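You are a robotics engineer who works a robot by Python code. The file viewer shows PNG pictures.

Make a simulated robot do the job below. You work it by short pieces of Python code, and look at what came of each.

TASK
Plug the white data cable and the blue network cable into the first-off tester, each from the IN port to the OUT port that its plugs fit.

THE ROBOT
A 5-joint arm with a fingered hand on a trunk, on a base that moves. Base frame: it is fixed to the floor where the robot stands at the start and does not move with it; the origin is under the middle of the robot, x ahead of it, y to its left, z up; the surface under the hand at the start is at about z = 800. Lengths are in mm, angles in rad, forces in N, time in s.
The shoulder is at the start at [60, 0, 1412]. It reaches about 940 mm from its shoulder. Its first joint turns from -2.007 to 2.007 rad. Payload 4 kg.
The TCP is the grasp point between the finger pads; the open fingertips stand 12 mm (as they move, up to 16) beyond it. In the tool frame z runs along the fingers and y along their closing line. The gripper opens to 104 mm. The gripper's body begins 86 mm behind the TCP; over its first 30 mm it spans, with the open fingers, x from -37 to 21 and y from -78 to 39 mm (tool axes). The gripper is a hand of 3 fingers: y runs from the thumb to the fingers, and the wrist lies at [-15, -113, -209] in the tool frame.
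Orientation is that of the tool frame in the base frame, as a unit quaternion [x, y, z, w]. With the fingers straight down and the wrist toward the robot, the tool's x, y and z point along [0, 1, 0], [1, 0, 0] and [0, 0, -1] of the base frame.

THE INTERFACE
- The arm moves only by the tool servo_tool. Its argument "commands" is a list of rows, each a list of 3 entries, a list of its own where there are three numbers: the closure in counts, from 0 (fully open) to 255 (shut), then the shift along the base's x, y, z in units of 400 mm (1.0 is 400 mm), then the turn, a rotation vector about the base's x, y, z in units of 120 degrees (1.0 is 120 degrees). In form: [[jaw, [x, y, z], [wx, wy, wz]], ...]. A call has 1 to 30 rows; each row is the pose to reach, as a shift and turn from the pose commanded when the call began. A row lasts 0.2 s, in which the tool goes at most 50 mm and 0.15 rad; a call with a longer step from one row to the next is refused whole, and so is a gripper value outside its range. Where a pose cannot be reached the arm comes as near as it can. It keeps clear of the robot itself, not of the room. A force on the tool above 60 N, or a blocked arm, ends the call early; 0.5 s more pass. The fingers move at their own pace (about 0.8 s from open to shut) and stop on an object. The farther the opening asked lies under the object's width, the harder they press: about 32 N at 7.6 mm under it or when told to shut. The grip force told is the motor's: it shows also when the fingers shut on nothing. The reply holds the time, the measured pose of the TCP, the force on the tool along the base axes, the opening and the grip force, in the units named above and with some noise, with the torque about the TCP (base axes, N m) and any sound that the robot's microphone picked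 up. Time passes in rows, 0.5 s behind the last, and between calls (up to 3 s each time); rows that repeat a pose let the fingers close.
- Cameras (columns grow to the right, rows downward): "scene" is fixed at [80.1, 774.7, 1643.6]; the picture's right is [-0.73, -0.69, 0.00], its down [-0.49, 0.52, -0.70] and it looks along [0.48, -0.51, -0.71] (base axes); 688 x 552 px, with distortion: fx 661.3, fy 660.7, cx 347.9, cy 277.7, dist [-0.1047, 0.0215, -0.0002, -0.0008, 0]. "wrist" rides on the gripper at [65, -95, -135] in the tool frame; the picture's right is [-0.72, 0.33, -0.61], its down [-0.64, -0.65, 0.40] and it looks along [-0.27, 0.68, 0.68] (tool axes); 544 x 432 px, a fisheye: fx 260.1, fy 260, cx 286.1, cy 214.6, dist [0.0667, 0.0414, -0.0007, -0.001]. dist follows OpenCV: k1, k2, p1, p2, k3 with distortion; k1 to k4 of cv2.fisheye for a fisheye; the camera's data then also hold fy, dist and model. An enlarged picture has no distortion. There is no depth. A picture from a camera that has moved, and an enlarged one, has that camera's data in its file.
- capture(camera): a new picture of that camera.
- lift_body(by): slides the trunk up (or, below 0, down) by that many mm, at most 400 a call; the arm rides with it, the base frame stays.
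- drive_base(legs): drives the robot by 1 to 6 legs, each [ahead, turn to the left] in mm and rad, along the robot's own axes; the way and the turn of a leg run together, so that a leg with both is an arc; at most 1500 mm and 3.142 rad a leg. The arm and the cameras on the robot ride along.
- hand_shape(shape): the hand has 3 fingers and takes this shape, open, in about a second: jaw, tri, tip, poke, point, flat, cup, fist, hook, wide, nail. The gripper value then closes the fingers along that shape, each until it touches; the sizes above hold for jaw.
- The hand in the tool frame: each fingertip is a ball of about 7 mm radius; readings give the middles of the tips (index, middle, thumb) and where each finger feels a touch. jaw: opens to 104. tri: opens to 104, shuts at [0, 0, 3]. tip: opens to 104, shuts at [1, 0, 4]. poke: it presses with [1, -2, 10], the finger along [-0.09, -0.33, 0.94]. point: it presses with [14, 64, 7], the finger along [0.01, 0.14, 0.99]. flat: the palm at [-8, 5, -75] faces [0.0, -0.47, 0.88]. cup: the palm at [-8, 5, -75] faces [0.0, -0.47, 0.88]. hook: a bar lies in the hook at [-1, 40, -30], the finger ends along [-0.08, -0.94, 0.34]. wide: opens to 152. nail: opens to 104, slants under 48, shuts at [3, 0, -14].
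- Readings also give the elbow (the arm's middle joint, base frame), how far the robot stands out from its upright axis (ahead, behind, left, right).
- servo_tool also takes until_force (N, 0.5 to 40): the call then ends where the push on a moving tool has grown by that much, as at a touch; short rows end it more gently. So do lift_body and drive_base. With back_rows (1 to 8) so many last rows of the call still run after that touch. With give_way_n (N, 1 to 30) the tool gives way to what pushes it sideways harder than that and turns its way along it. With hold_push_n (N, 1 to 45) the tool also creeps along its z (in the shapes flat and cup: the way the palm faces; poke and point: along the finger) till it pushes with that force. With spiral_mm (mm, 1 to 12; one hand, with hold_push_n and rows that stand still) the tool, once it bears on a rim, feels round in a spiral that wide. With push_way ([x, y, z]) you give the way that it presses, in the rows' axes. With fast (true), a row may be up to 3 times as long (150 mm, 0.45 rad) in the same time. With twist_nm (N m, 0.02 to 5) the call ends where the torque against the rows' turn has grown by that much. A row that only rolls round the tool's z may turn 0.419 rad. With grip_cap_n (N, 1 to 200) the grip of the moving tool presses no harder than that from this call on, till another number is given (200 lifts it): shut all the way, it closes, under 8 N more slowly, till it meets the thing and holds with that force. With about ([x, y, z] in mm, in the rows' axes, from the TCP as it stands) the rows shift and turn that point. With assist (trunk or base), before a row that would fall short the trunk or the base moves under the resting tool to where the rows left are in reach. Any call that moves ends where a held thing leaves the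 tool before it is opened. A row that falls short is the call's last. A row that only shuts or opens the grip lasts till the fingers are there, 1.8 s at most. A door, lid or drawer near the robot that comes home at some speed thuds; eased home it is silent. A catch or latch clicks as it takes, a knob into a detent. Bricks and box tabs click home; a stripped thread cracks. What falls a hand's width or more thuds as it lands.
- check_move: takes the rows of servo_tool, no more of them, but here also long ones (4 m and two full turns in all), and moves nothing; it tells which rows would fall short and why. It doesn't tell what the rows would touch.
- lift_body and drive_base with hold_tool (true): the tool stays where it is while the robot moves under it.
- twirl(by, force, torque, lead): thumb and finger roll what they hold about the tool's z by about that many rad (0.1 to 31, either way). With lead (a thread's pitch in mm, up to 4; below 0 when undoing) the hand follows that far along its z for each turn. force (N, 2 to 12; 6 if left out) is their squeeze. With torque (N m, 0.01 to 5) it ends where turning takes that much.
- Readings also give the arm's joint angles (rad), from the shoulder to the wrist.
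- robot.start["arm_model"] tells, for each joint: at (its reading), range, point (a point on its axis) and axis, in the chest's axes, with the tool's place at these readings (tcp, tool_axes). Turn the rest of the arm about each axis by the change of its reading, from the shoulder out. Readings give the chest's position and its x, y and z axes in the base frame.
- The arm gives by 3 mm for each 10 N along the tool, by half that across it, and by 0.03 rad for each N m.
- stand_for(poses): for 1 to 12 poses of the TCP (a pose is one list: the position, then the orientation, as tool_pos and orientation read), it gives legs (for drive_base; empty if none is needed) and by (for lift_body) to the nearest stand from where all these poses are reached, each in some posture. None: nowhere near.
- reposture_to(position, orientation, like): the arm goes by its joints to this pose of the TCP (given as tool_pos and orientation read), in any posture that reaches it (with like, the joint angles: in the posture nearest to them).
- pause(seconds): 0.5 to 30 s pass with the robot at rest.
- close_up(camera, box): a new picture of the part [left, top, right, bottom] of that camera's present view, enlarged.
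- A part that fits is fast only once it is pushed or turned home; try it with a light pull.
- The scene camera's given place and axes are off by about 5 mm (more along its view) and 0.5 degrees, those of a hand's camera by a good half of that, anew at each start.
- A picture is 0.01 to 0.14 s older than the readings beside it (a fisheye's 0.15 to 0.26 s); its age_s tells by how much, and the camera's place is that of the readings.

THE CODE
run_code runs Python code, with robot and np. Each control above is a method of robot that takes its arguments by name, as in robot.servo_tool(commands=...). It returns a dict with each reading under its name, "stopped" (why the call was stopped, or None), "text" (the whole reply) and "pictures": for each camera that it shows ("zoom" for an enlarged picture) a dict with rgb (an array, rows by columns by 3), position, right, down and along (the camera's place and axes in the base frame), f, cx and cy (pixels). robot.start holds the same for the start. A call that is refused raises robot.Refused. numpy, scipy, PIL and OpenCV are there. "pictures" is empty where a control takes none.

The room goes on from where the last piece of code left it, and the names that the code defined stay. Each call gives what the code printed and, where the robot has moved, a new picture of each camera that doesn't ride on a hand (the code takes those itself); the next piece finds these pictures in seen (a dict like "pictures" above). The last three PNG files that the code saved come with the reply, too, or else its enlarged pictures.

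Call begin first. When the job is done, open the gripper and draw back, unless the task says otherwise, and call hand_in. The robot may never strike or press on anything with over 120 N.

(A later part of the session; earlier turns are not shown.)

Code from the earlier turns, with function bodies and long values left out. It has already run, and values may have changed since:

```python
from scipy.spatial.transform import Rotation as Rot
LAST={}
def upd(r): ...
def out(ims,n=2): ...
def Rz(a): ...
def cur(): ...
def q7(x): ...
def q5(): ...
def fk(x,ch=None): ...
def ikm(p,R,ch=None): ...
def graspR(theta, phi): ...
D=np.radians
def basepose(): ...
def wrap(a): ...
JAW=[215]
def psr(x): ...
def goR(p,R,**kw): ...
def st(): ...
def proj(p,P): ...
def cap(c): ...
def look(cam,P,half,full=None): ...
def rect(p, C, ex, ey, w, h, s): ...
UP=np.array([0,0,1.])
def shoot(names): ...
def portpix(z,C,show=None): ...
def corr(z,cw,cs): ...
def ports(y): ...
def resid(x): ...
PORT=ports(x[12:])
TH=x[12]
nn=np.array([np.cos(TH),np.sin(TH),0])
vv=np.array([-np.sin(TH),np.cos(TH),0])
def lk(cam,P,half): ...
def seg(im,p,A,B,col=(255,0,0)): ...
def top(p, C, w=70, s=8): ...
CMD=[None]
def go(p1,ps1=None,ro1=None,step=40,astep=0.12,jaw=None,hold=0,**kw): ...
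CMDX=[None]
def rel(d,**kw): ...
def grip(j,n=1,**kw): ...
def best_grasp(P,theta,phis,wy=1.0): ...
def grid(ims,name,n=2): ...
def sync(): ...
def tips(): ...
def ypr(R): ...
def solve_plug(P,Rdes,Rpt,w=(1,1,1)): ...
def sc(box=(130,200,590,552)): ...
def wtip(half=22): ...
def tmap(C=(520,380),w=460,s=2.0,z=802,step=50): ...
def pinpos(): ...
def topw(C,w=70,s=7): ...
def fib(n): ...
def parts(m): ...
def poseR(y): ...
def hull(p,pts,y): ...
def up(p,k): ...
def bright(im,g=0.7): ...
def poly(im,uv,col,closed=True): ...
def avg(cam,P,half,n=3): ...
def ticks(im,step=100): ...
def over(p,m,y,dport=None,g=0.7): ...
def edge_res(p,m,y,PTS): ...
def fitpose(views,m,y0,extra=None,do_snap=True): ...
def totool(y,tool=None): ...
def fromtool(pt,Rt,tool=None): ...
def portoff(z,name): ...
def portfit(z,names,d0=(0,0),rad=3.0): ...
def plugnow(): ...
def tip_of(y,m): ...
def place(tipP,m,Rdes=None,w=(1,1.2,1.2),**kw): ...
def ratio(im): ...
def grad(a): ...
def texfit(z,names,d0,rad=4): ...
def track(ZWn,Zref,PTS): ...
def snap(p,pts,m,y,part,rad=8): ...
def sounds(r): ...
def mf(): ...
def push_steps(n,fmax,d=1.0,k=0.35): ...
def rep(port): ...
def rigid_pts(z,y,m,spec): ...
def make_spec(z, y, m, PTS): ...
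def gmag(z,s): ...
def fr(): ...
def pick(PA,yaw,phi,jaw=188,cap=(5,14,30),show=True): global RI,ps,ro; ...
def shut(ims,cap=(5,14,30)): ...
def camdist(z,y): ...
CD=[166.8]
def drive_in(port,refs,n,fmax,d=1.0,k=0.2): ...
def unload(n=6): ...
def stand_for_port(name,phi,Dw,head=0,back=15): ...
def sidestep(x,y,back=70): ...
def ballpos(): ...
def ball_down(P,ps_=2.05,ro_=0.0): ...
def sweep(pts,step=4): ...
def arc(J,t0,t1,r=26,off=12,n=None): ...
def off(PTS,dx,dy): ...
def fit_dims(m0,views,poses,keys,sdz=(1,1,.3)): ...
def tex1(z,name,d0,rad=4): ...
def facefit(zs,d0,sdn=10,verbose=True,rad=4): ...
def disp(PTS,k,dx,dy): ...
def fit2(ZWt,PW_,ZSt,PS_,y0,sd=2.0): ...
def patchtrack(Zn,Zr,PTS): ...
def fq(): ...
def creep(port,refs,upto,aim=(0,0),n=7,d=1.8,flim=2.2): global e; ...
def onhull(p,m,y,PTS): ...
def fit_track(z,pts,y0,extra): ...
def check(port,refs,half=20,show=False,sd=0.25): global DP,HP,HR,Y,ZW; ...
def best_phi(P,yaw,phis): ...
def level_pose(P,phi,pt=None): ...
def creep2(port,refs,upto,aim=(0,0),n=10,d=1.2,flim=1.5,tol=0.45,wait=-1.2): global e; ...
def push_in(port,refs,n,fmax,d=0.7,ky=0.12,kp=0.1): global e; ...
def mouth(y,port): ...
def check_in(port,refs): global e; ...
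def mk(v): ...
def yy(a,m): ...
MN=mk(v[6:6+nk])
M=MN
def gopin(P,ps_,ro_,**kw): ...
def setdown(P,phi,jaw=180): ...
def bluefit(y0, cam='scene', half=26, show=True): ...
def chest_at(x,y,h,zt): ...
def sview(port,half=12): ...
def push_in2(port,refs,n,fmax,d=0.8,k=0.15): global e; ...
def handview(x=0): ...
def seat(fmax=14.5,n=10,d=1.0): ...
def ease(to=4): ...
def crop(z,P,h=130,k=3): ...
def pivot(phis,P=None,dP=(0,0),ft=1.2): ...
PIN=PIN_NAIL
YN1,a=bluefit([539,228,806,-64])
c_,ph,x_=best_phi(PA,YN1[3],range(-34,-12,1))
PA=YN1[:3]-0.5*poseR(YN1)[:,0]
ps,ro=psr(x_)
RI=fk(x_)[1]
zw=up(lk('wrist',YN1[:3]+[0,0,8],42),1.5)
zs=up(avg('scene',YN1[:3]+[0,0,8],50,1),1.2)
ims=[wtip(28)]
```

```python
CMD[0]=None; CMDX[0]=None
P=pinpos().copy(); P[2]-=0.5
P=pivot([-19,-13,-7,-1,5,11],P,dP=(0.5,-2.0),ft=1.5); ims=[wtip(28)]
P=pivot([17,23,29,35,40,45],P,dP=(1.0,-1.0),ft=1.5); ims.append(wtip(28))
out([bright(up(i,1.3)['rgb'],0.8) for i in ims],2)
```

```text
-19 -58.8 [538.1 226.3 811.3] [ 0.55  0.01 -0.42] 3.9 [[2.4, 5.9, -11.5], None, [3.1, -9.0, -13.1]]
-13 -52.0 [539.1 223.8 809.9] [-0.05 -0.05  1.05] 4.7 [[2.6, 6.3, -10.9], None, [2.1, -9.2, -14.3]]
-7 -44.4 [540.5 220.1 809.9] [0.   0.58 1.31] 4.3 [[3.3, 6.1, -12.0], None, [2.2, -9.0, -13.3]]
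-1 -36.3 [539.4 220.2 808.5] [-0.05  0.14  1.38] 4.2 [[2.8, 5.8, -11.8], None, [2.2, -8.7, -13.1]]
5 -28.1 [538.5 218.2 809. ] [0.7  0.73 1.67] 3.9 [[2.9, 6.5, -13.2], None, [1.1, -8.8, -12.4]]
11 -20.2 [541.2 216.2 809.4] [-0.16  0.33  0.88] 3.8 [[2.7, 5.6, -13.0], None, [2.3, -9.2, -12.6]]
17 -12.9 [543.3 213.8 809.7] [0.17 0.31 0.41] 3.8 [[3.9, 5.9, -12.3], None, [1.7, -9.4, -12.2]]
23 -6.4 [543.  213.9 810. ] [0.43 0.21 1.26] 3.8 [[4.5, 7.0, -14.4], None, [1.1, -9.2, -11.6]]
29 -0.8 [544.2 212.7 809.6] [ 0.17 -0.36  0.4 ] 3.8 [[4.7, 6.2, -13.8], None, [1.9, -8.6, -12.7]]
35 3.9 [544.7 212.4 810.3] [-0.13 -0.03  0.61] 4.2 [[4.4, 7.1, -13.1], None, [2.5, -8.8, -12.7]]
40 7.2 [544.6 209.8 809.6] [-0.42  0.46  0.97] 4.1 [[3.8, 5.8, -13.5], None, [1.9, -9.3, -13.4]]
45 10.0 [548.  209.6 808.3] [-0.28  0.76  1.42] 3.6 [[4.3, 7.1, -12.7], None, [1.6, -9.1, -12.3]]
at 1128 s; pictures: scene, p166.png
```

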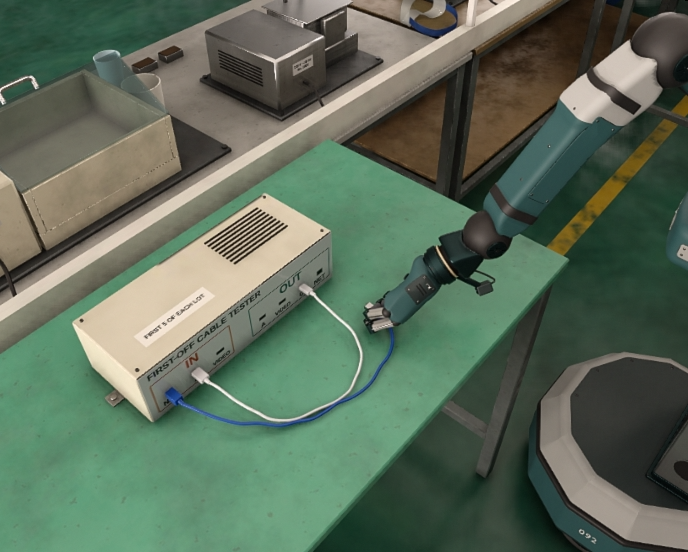

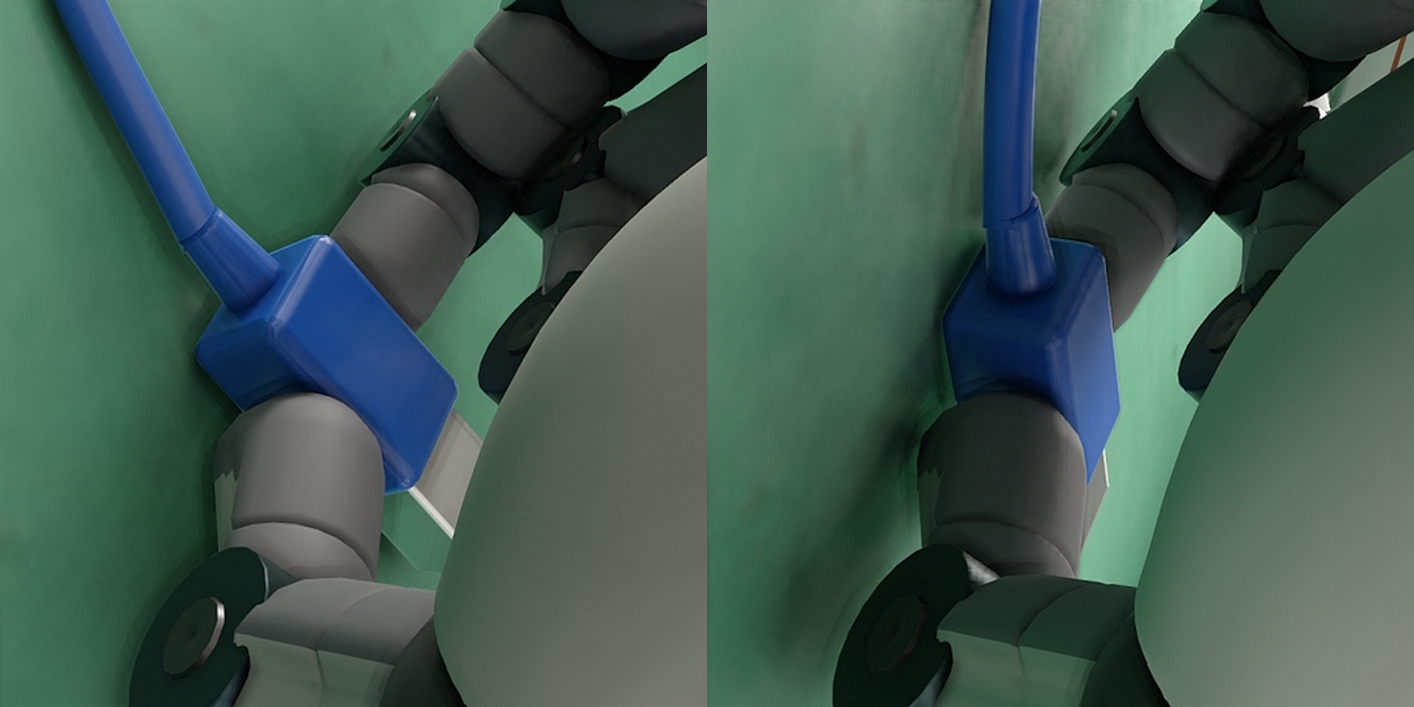

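```python
r=grip(255,2,grip_cap_n=14); r=grip(255,2,grip_cap_n=28); st(); tips()
r=rel([0,0,14],step=4,hold=3); st(); tips()
ZW=up(avg('wrist',pinpos()+2*nn,22,3),2)
out([ticks(bright(ZW['rgb'],0.7))],1)
out([tmap((560,380),400,1.8)],1)
```

```text
pos [559.7, 211.4, 800.3] q [-0.967  0.929  1.667 -0.426 -1.031] F [-0.17, 0.18, 1.27] T [-0.02, 0.04, -0.02] gap 7.1 28.1 chest [104.5, -351.5, 1067.8]
tips [2.3, 10.0, -13.4] [2.6, -14.7, -14.2] touch [[1.8, 4.8, -9.6], None, [1.4, -8.6, -10.9]]
pos [559.9, 211.0, 812.8] q [-0.967  0.895  1.681 -0.407 -1.033] F [-0.13, 0.13, 0.17] T [-0.01, -0.02, -0.02] gap 6.5 27.5 chest [104.7, -351.4, 1067.7]
tips [2.3, 10.0, -13.4] [2.6, -14.7, -14.2] touch [[0.8, 4.6, -10.7], None, [1.1, -10.0, -11.8]]
at 1133 s; pictures: scene, p167.png, p168.png
```

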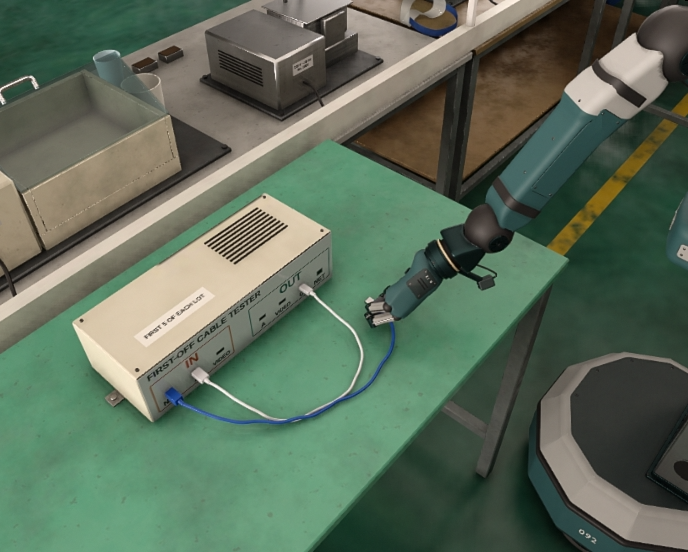

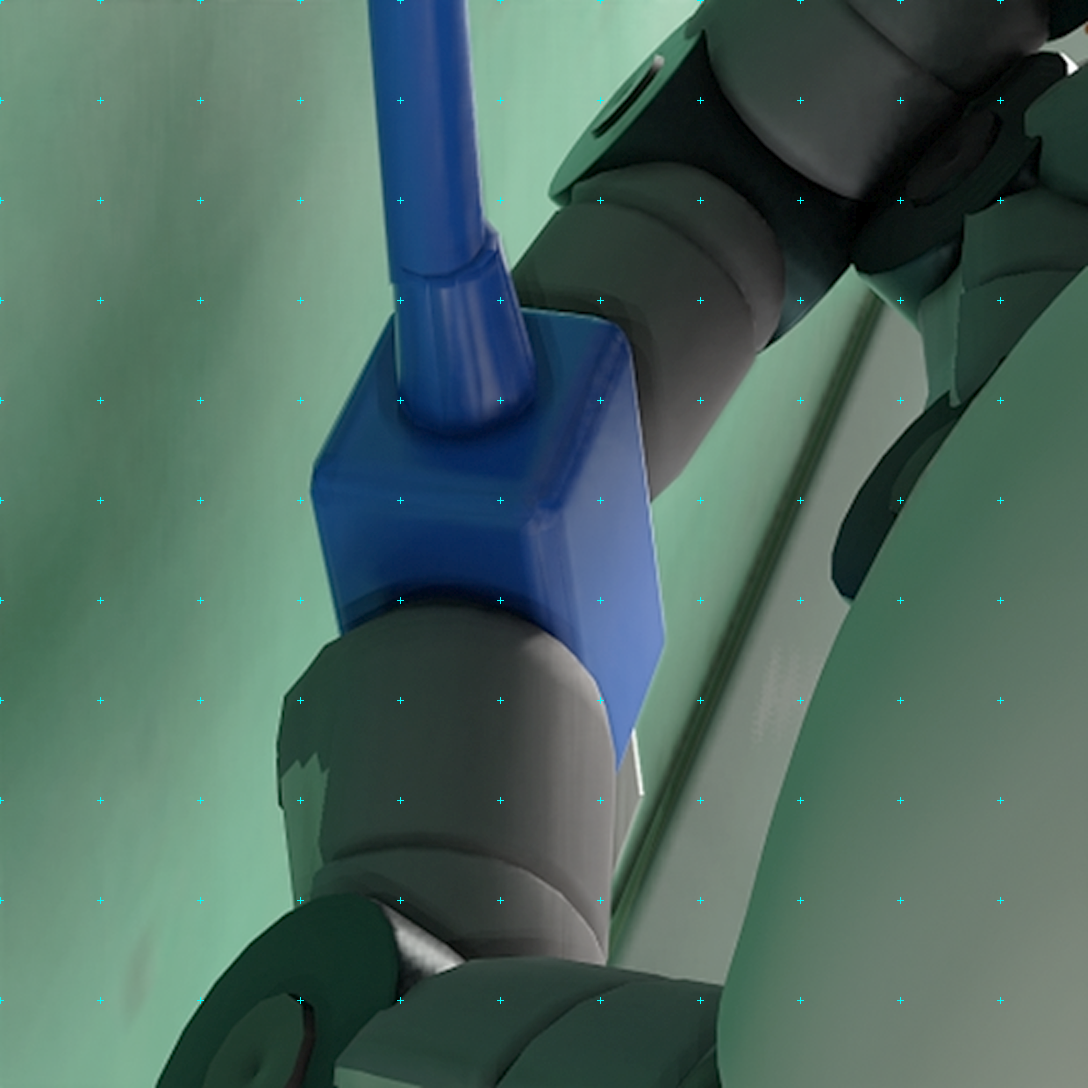

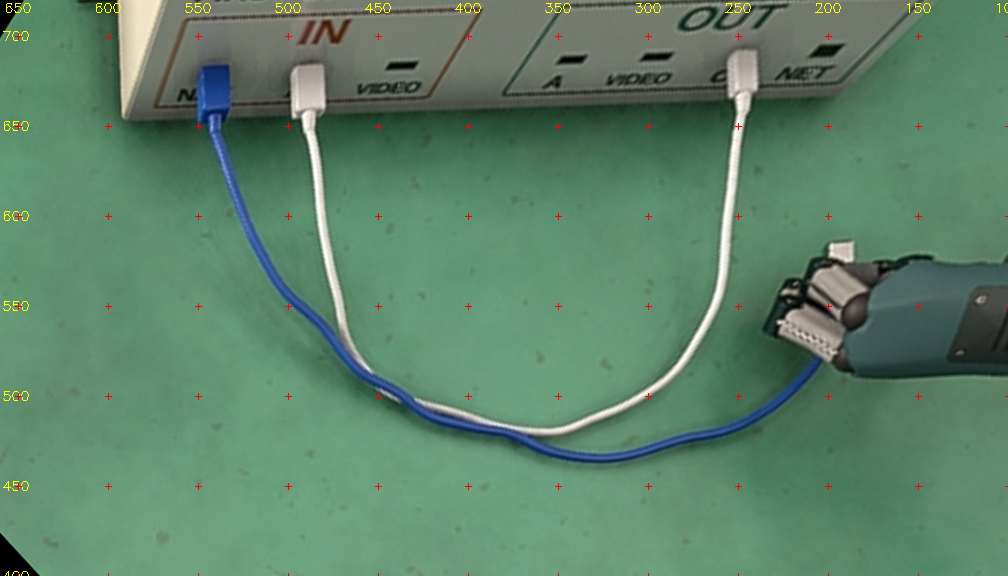

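```python
PT0={'body':[(385,330),(358,382),(330,435),(313,475),(317,520),(328,570),(338,620),(535,310),(575,315),(610,322),(628,340),(640,410),(652,510),(661,600),(663,645),(648,690),(628,742)],
'sleeve':[(393,300),(396,360),(500,250),(516,300),(532,360)],'shell':[(636,745),(642,785),(632,825)]}
HP=np.array([3,-1.5,-12.]); HR=graspR(0,D(44)).T
y0=plugnow(); print(y0.round(1))
Y=fitpose([(ZW,PT0)],M,y0); print('camdist',camdist(ZW,Y))
HP,HR=totool(Y); print(HP.round(2),ypr(HR@graspR(0,D(44))))
p,R=cur(); T=np.array(LAST['fingertips']); print('tips in plug frame',(poseR(Y).T@((R@T.T).T+p-Y[:3]).T).T.round(1))
ZW0=ZW; CD[0]=camdist(ZW,Y)
for p_ in [0]:
    yy_,Rp,xx=solve_plug(PORT['ONET']-16*nn-R@HP,Rz(TH),HR,(1,1.2,1.2)); print('at port',ypr(Rp),xx.round(2))
out([over(ZW,M,Y,None)],1)
```

```text
[549.7 207.7 819.2  10.   -1.   -0.2]
pose [548.99 207.39 822.39   3.06  -4.45  -3.19] sd [0.46 0.52 0.23 0.61 0.29 0.59] rms 0.076
camdist 163.10590023184673
[  1.26  -1.68 -14.82] [ 2.5 -3.4  7.2]
tips in plug frame [[ -1.3  11.7  -1. ]
 [-20.2  -6.5  39.7]
 [  1.  -12.9  -2.1]]
at port [-3.  -3.1 -3.5] [-0.87  1.02  1.33 -0.15 -1.01]
at 1133 s; pictures: p169.png
```

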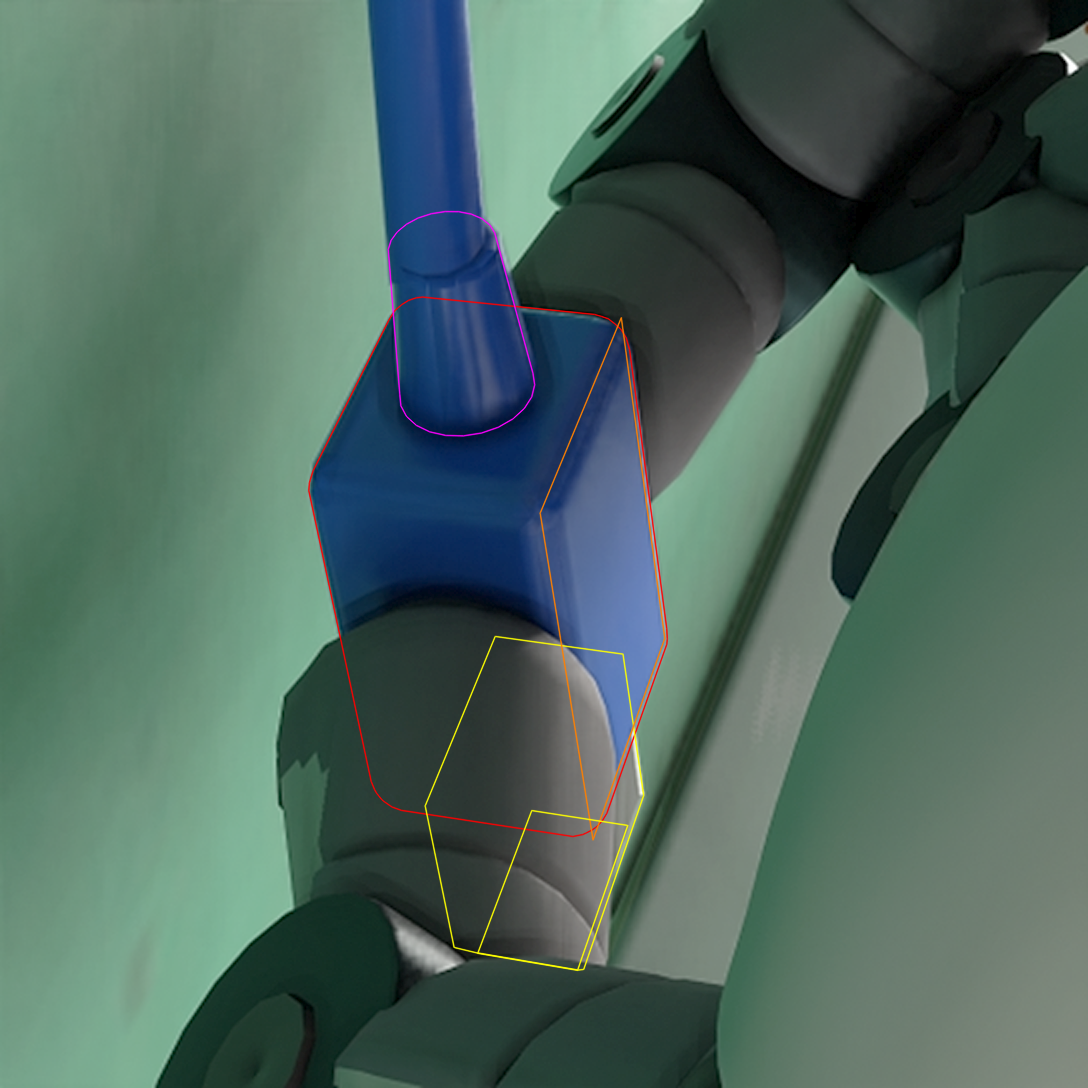

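```python
a_,b_=psr(q5())
gopin([555,215,880],a_,b_,step=8)
gopin([575,222,925],a_,b_,step=8,hold=1)
ims=[tmap((560,380),400,1.45)]
gopin([608,224,915],a_,b_,step=8)
gopin([610,224,860],a_,b_,step=8,hold=2)
ims.append(tmap((560,380),400,1.45))
RO=['OA','OV','ONET']
DP=1.0*nn
e=check('ONET',RO,show=True); print(HP.round(2),ypr(HR@graspR(0,D(44))))
yy_,Rp,xx=solve_plug(PORT['ONET']-16*nn-cur()[1]@HP,Rz(TH),HR,(1,1.2,1.2)); print('at port',ypr(Rp),xx.round(2))
out(ims,2)
zz=up(lk('wrist',PORT['ONET']-10*nn+30*vv,70),1.5)
out([over(ZW,M,Y,DP),over(zz,M,Y,DP)],2)
```

```text
pin [555. 215. 881.] plug ypr [ 9.9 -5.3 -0.2] F [-0.6, 0.5, 1.3] 27.9
tips [2.3, 10.0, -13.4] [2.6, -14.7, -14.2] touch [[1.0, 5.3, -10.2], None, [0.3, -10.4, -11.0]]
pin [576. 223. 927.] plug ypr [ 8.7 -5.4 -0.1] F [0.1, 1.3, -0.4] 27.8
tips [2.3, 10.0, -13.4] [2.4, -13.9, -14.6] touch [[1.8, 5.0, -9.5], None, [-0.2, -9.9, -10.7]]
pin [607. 224. 916.] plug ypr [ 6.8 -5.  -0.2] F [-0.9, 0.2, -0.4] 28.2
tips [2.3, 10.0, -13.4] [2.4, -13.9, -14.6] touch [[-0.3, 5.2, -9.1], None, [-0.6, -10.9, -10.4]]
pin [611. 224. 861.] plug ypr [ 6.8 -5.5 -0.2] F [-1.0, 0.8, 0.2] 27.5
tips [2.3, 10.0, -13.4] [2.4, -13.9, -14.6] touch [[-0.3, 4.5, -9.3], None, [-0.5, -10.0, -10.4]]
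 face dn 1.68 dv 1.12 dz 0.27 [('OA', 2813), ('OV', 2440), ('ONET', 4404)] [ 0.    0.09 -0.    0.03 -0.   -0.41]
t 1144 rms 0.06 dn 1.7 tip: depth -28.30 left -3.14 up 24.76 | at mouth left -3.32 up 29.42 | yaw err -0.4 pitch -9.3 roll -2.9
[  1.96  -0.63 -13.65] [ 1.2 -7.8  5.9]
at port [-3.3 -3.6 -4.1] [-0.87  1.02  1.29 -0.06 -0.96]
at 1144 s; pictures: scene, p170.png, p171.png
```

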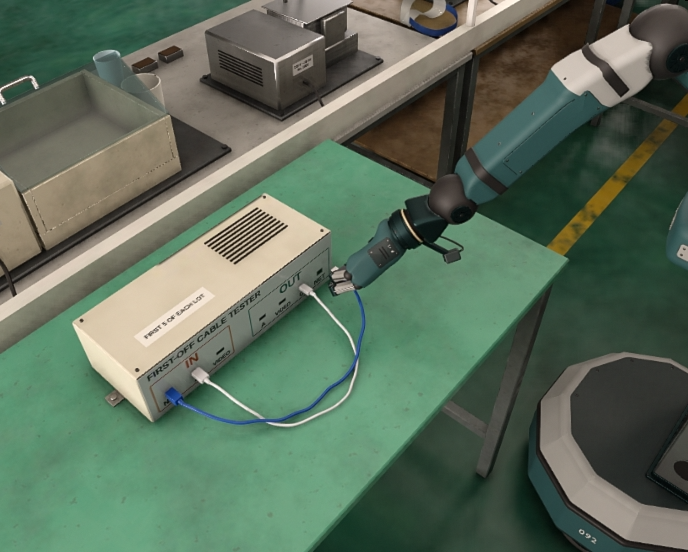

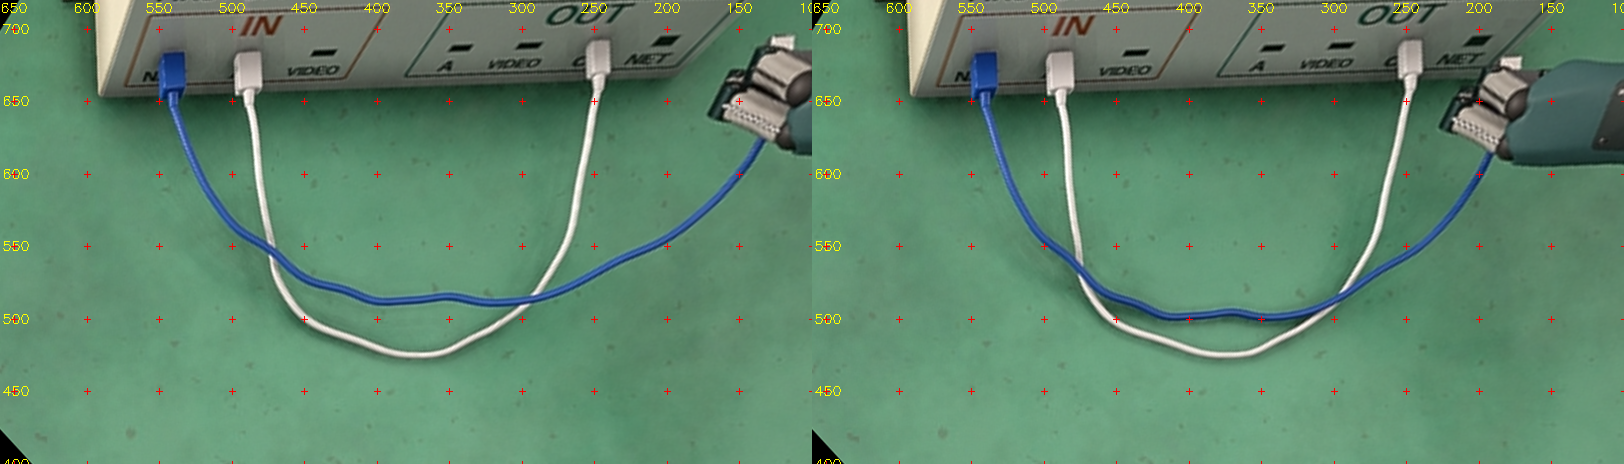

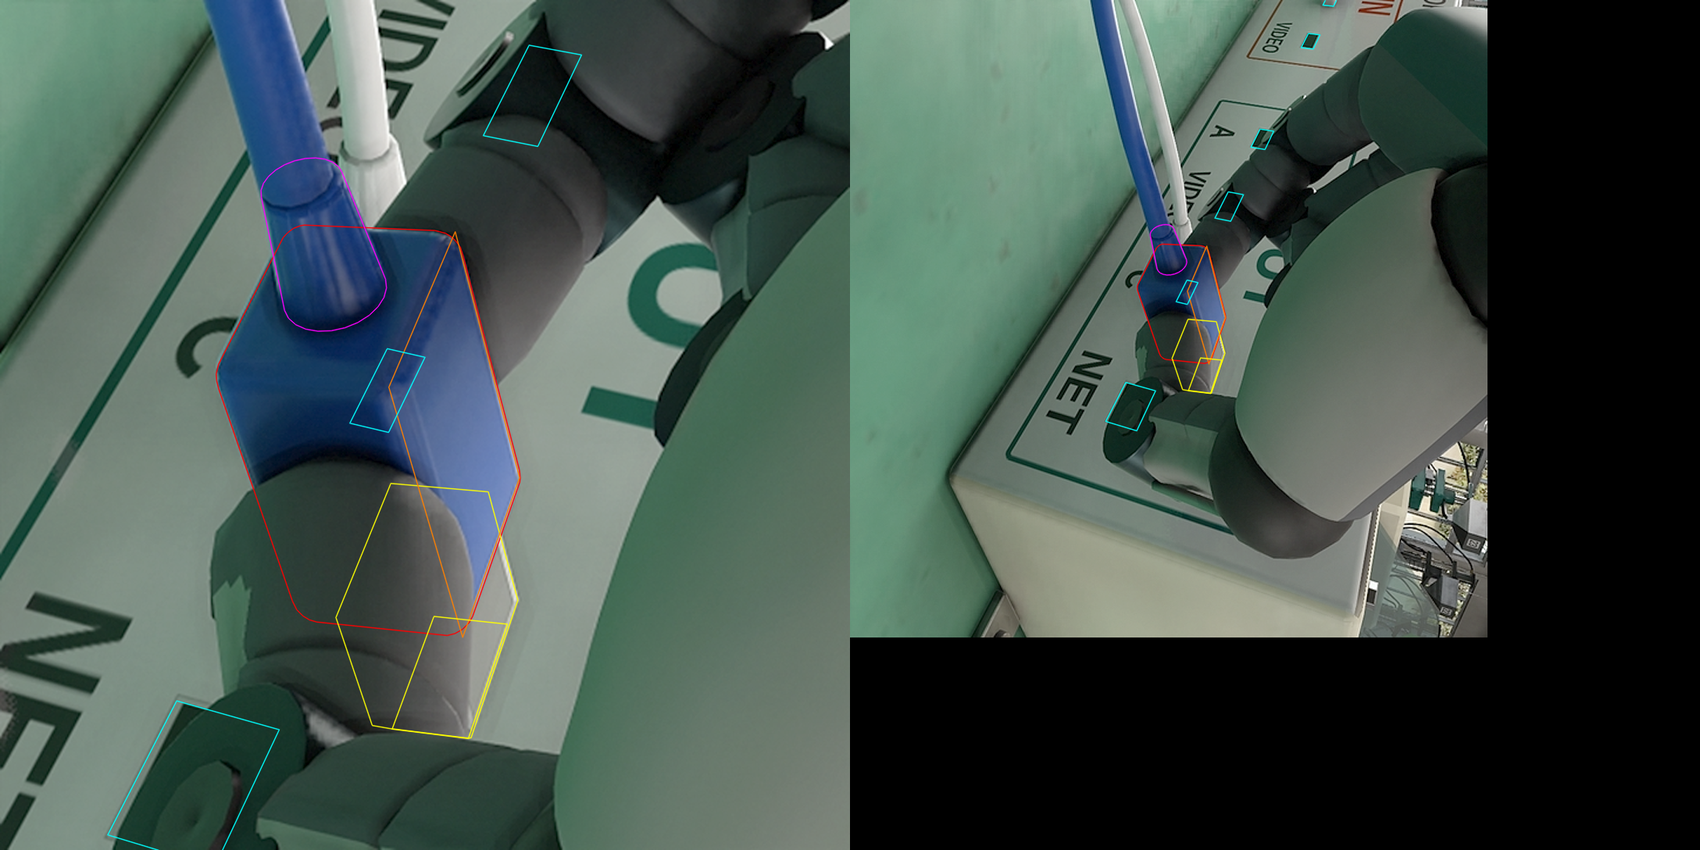

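```python
def tview(half=12):
    P=tip_of(Y,M)-DP; zs=avg('scene',P,half,3); u,v=proj(zs,P)[0]; zs=up(zs,3); u,v=int(u*3),int(v*3)
    a=over(zs,M,Y-np.r_[DP,0,0,0],0*DP,0.9); b=bright(zs['rgb'],0.9); s_=(slice(max(v-400,0),v+400),slice(max(u-400,0),u+400))
    return [a[s_],b[s_]]
out(tview(),2)
gopin([555,212,850],a_,b_,step=8,hold=1)
r=upd(robot.drive_base(legs=[[45,0]])); print(r['stopped'],np.round(basepose(),3)); CMD[0]=None; CMDX[0]=None; st(); print(pinpos().round(1)); tips()
for p_ in [36,40,44,48]:
    R=graspR(TH,D(p_)); print(p_,ikm(PORT['ONET']-20*nn-R@PIN,R)[2].round(1))
```

```text
pin [555. 212. 850.] plug ypr [ 9.6 -5.3  0.1] F [0.1, -0.4, -0.2] 27.8
tips [2.3, 10.0, -13.4] [4.2, -15.7, -13.9] touch [[0.9, 5.5, -10.1], None, [2.6, -9.9, -11.6]]
None [ 151.1   -352.       0.025]
pos [612.3, 217.7, 842.5] q [-0.962  0.843  1.67  -0.346 -1.033] F [0.6, -0.7, -0.8] T [0.01, 0.02, -0.02] gap 7.0 28.1 chest [151.1, -352.0, 1070.0]
[600.1 215.6 850.6]
tips [2.3, 10.0, -13.4] [4.2, -15.7, -13.9] touch [[1.0, 4.5, -10.3], None, [1.3, -10.1, -11.1]]
36 [-0.  -0.  -0.1]
40 [0.7 1.  1.5]
44 [1.4 1.9 3.1]
48 [1.9 2.6 4.7]
at 1147 s; pictures: scene, p172.png
```

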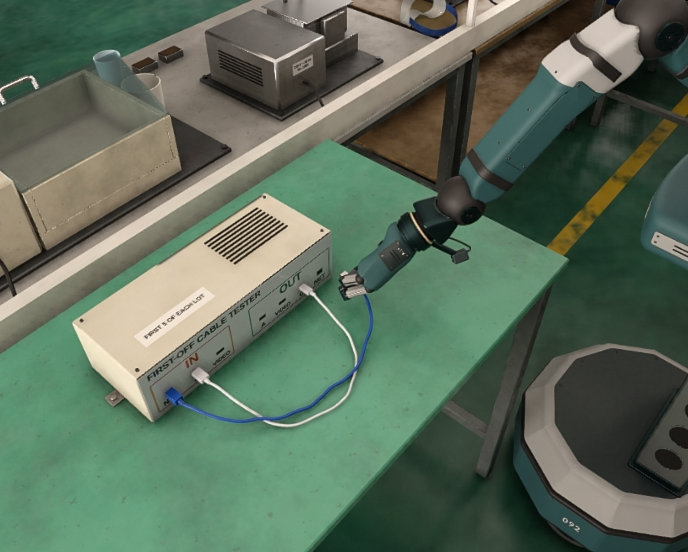

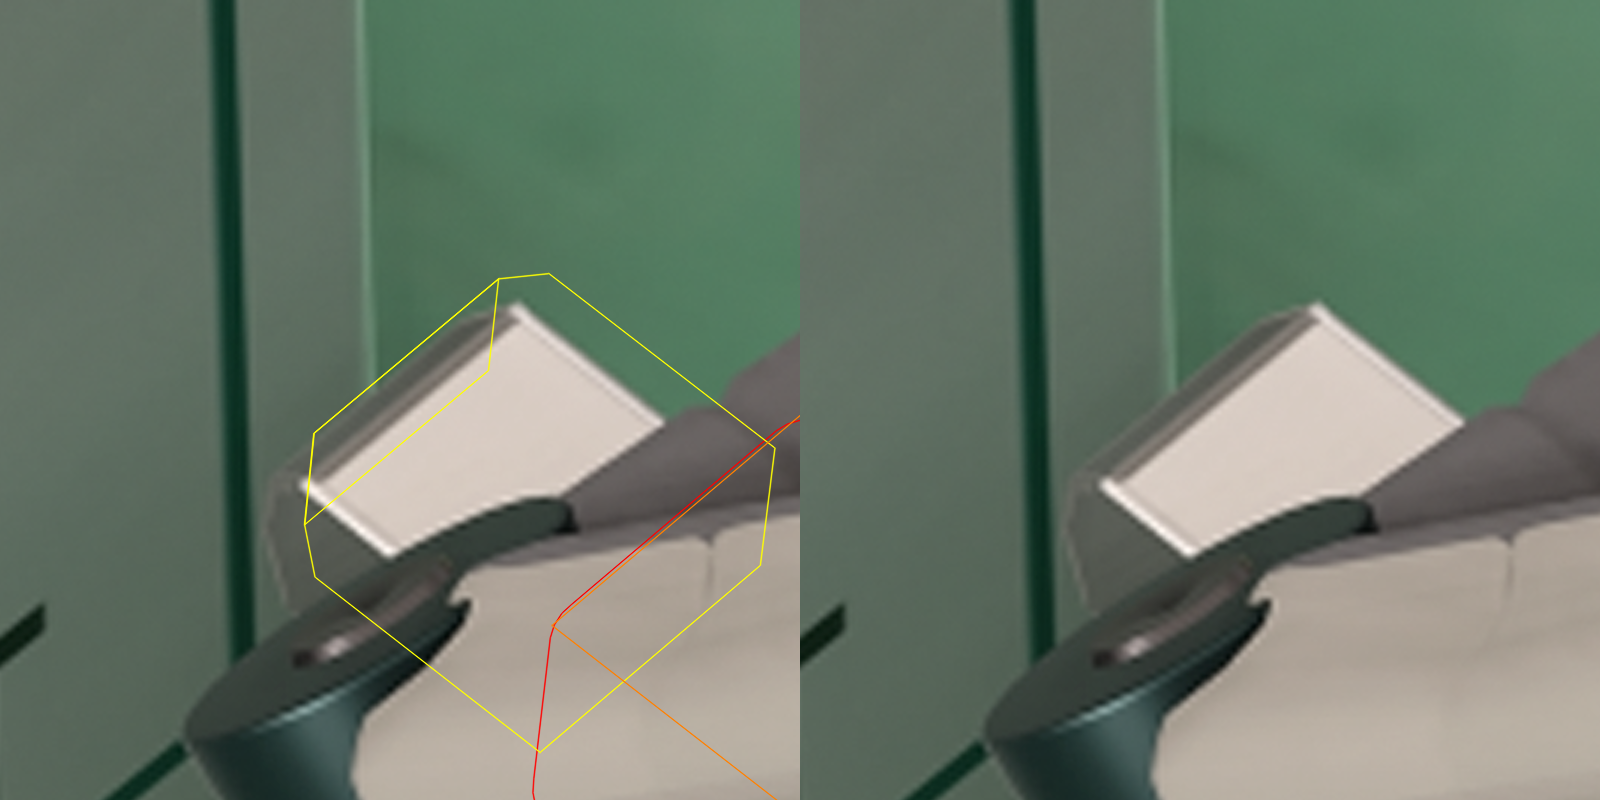

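```python
x_,R_,yw,er=level_pose(np.array([598,205,815.]),43); a_,b_=psr(x_)
gopin([598,205,828],a_,b_,step=6); gopin([598,205,816],a_,b_,step=4,hold=1)
r=rel([0,0,-12],step=1,until_force=1.5); print(pinpos().round(1)); ims=[wtip(28)]
r=grip(255,3,grip_cap_n=4); st(); tips(); CMD[0]=None; CMDX[0]=None
P=pinpos().copy(); P[2]-=0.5
P=pivot([44,46,48,50],P,ft=2.0); ims.append(wtip(28))
r=grip(255,2,grip_cap_n=14); r=grip(255,2,grip_cap_n=30); st(); tips()
r=rel([0,0,14],step=4,hold=3); st(); tips()
HP=np.array([2.5,-1.0,-13.]); HR=Rot.from_euler('ZYX',[2,2,6],degrees=True).as_matrix()@graspR(0,D(44)).T
e=check('ONET',RO,show=True); print(HP.round(2),ypr(HR@graspR(0,D(44))))
yy_,Rp,xx=solve_plug(PORT['ONET']-20*nn-cur()[1]@HP,Rz(TH),HR,(1,1.2,1.2)); print('at port',ypr(Rp),xx.round(2))
out([bright(i['rgb'],0.8) for i in ims],2)
out([over(ZW,M,Y,DP)],1)
```

```text
pin [597. 204. 828.] plug ypr [ 8.2 -3.3 -0.1] F [0.4, 0.6, 0.3] 28.1
tips [2.3, 10.0, -13.4] [3.8, -14.6, -13.4] touch [[1.1, 4.2, -10.5], None, [1.7, -10.2, -10.0]]
pin [597. 204. 816.] plug ypr [ 8.4 -3.2 -0.1] F [0.2, -0.1, -1.3] 28.0
tips [2.3, 10.0, -13.4] [3.8, -14.6, -13.4] touch [[0.5, 5.2, -9.7], None, [0.1, -10.0, -9.4]]
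STOP stopped in row 10: the force on the tool changed by as much as was asked; the commanded pose now lies on the row's line, as far along as the tool got
[598.1 205.2 811. ]
pos [610.3, 207.0, 802.5] q [-0.956  0.916  1.669 -0.391 -1.002] F [0.02, 0.19, -0.09] T [0.01, -0.01, 0.01] gap 8.5 4.7 chest [150.9, -351.7, 1069.9]
tips [2.3, 10.0, -13.4] [2.0, -13.7, -14.2] touch [[3.1, 6.5, -14.2], None, [1.7, -8.7, -13.5]]
44 8.9 [597.8 204.8 810.7] [ 0.13  0.3  -0.43] 4.4 [[4.1, 5.3, -14.1], None, [0.7, -9.1, -13.4]]
46 9.9 [597.6 204.6 810.1] [ 0.46  0.26 -0.09] 4.0 [[3.3, 5.9, -13.6], None, [0.5, -9.1, -12.2]]
48 11.0 [597.5 204.4 810.3] [-0.12  0.3   0.76] 3.8 [[4.4, 5.6, -14.2], None, [1.2, -8.7, -12.2]]
50 11.9 [596.5 203.6 808.2] [-0.4   0.28  2.22] 4.2 [[3.3, 5.8, -14.5], None, [2.6, -9.4, -12.2]]
pos [609.2, 206.5, 801.3] q [-0.958  0.932  1.707 -0.527 -1.094] F [-0.09, 0.21, 1.02] T [-0.03, 0.01, -0.03] gap 7.3 29.6 chest [150.9, -351.8, 1069.9]
tips [4.2, 9.7, -12.2] [2.9, -15.5, -13.8] touch [[0.3, 6.4, -10.0], None, [-0.1, -10.2, -8.5]]
pos [608.4, 206.6, 814.6] q [-0.96   0.899  1.723 -0.511 -1.094] F [0.14, 0.49, -0.41] T [0.01, 0.0, 0.0] gap 6.9 29.6 chest [150.9, -351.7, 1069.9]
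tips [2.7, 9.9, -13.3] [3.8, -13.9, -14.5] touch [[1.0, 6.3, -9.0], None, [1.1, -8.7, -9.4]]
 face dn 3.54 dv 1.09 dz 0.52 [('OA', 253), ('OV', 980), ('ONET', 614)] [ 0.01  0.    0.01  0.03 -0.03 -0.09]
t 1164 rms 0.10 dn 3.5 tip: depth -44.36 left -22.19 up -17.42 | at mouth left -20.00 up -15.21 | yaw err 2.8 pitch -2.8 roll 2.6
[  0.97  -1.8  -13.08] [6.4 2.5 3.5]
at port [2.4 0.3 0.3] [-0.93  0.94  1.5  -0.27 -1.07]
at 1167 s; pictures: scene, p173.png, p174.png
```

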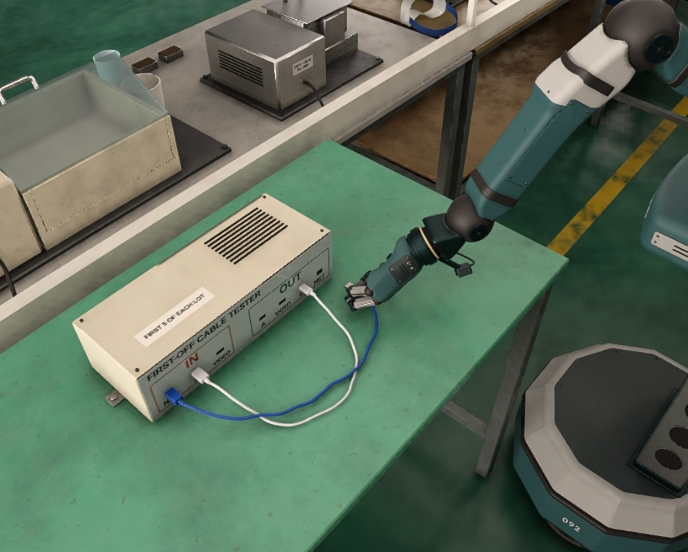

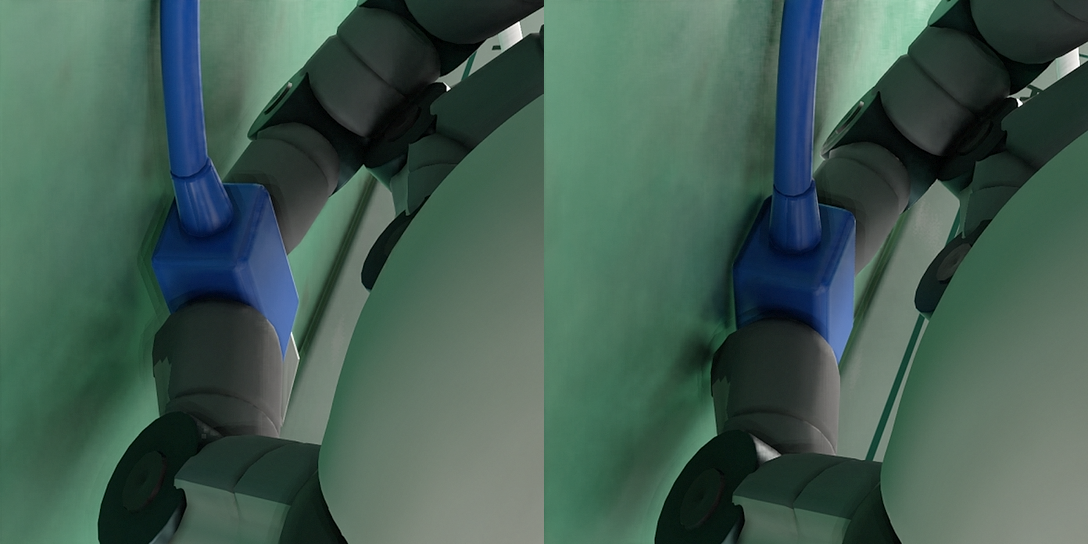

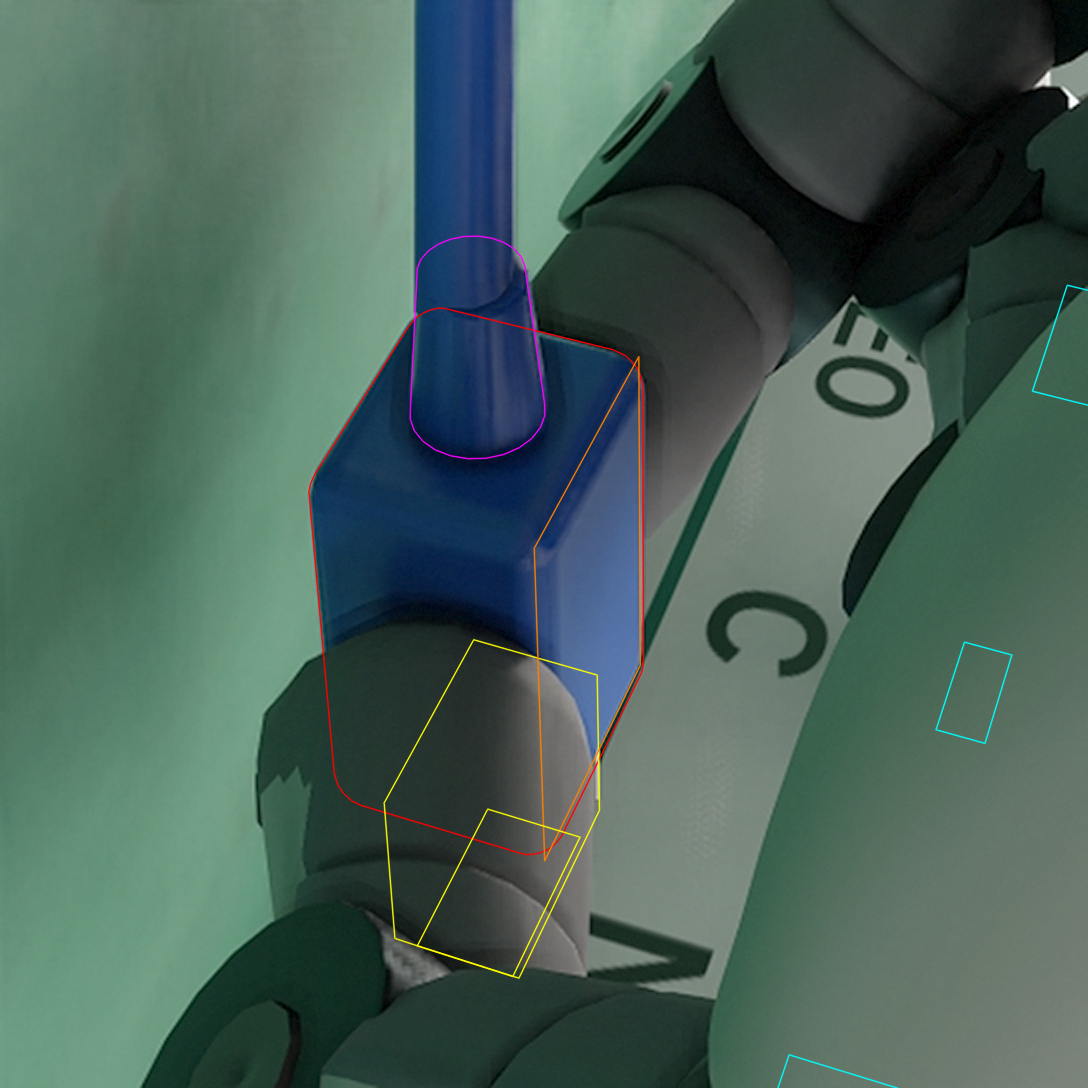

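```python
P_=patchtrack(ZW,ZW0,PT0); P_=onhull(ZW,M,Y,P_); PT0={k:snap(ZW,v,M,Y,k,5) for k,v in P_.items() if k!='shell'}; ZW0=ZW
DP=1.7*nn+1.1*vv+0.3*UP
sync(); r=place(PORT['ONET']+DP-34*nn+2*UP-2*vv,M,step=6,astep=0.05,hold=1)
r=place(PORT['ONET']+DP-15*nn+1*UP-1*vv,M,step=4,astep=0.05,hold=3); st(); tips()
e=check('ONET',RO,show=True); e=check('ONET',RO,show=True); print(HP.round(2),ypr(HR@graspR(0,D(44))))
def sview(port,half=14,back=8):
    zs=avg('scene',PORT[port]-back*nn,half,3); u,v=proj(zs,PORT[port]-back*nn)[0]; zs=up(zs,2.6); u,v=int(u*2.6),int(v*2.6)
    a=over(zs,M,Y-np.r_[DP,0,0,0],0*DP,0.8); b=bright(zs['rgb'],0.8); s_=(slice(max(v-400,0),v+400),slice(max(u-400,0),u+400))
    return [a[s_],b[s_]]
out(sview('ONET'),2)
out([over(ZW,M,Y,DP)],1)
```

```text
plug ypr [3.9 1.1 1.2] q [-0.97  0.89  1.62 -0.33 -1.05]
plug ypr [3.1 0.7 0.7] q [-0.95  0.91  1.56 -0.3  -1.06]
pos [637.2, 230.1, 833.7] q [-0.944  0.916  1.55  -0.291 -1.058] F [0.13, 0.08, -0.35] T [0.02, -0.05, -0.02] gap 5.7 29.9 chest [150.9, -351.7, 1069.9]
tips [3.3, 11.0, -11.8] [2.4, -14.5, -13.7] touch [[-0.2, 6.3, -8.4], None, [-1.1, -9.9, -9.6]]
 face dn 3.58 dv 0.80 dz -1.24 [('OA', 1160), ('OV', 1180), ('ONET', 2120)] [ 0.1   0.02 -0.53  0.11  0.03 -0.2 ]
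t 1174 rms 0.09 dn 3.6 tip: depth -15.10 left 2.32 up 0.74 | at mouth left 4.17 up 1.07 | yaw err 7.0 pitch -1.2 roll -6.2
 face dn 3.64 dv 0.99 dz -1.26 [('OA', 1288), ('OV', 1403), ('ONET', 2052)] [ 0.08  0.03 -0.35  0.08  0.03 -0.17]
t 1174 rms 0.08 dn 3.6 tip: depth -15.42 left -0.14 up 0.32 | at mouth left 0.45 up 0.91 | yaw err 2.2 pitch -2.2 roll -0.3
[  4.29  -2.47 -11.34] [ 4.3 -0.4  3.5]
at 1180 s; pictures: scene, p175.png, p176.png
```

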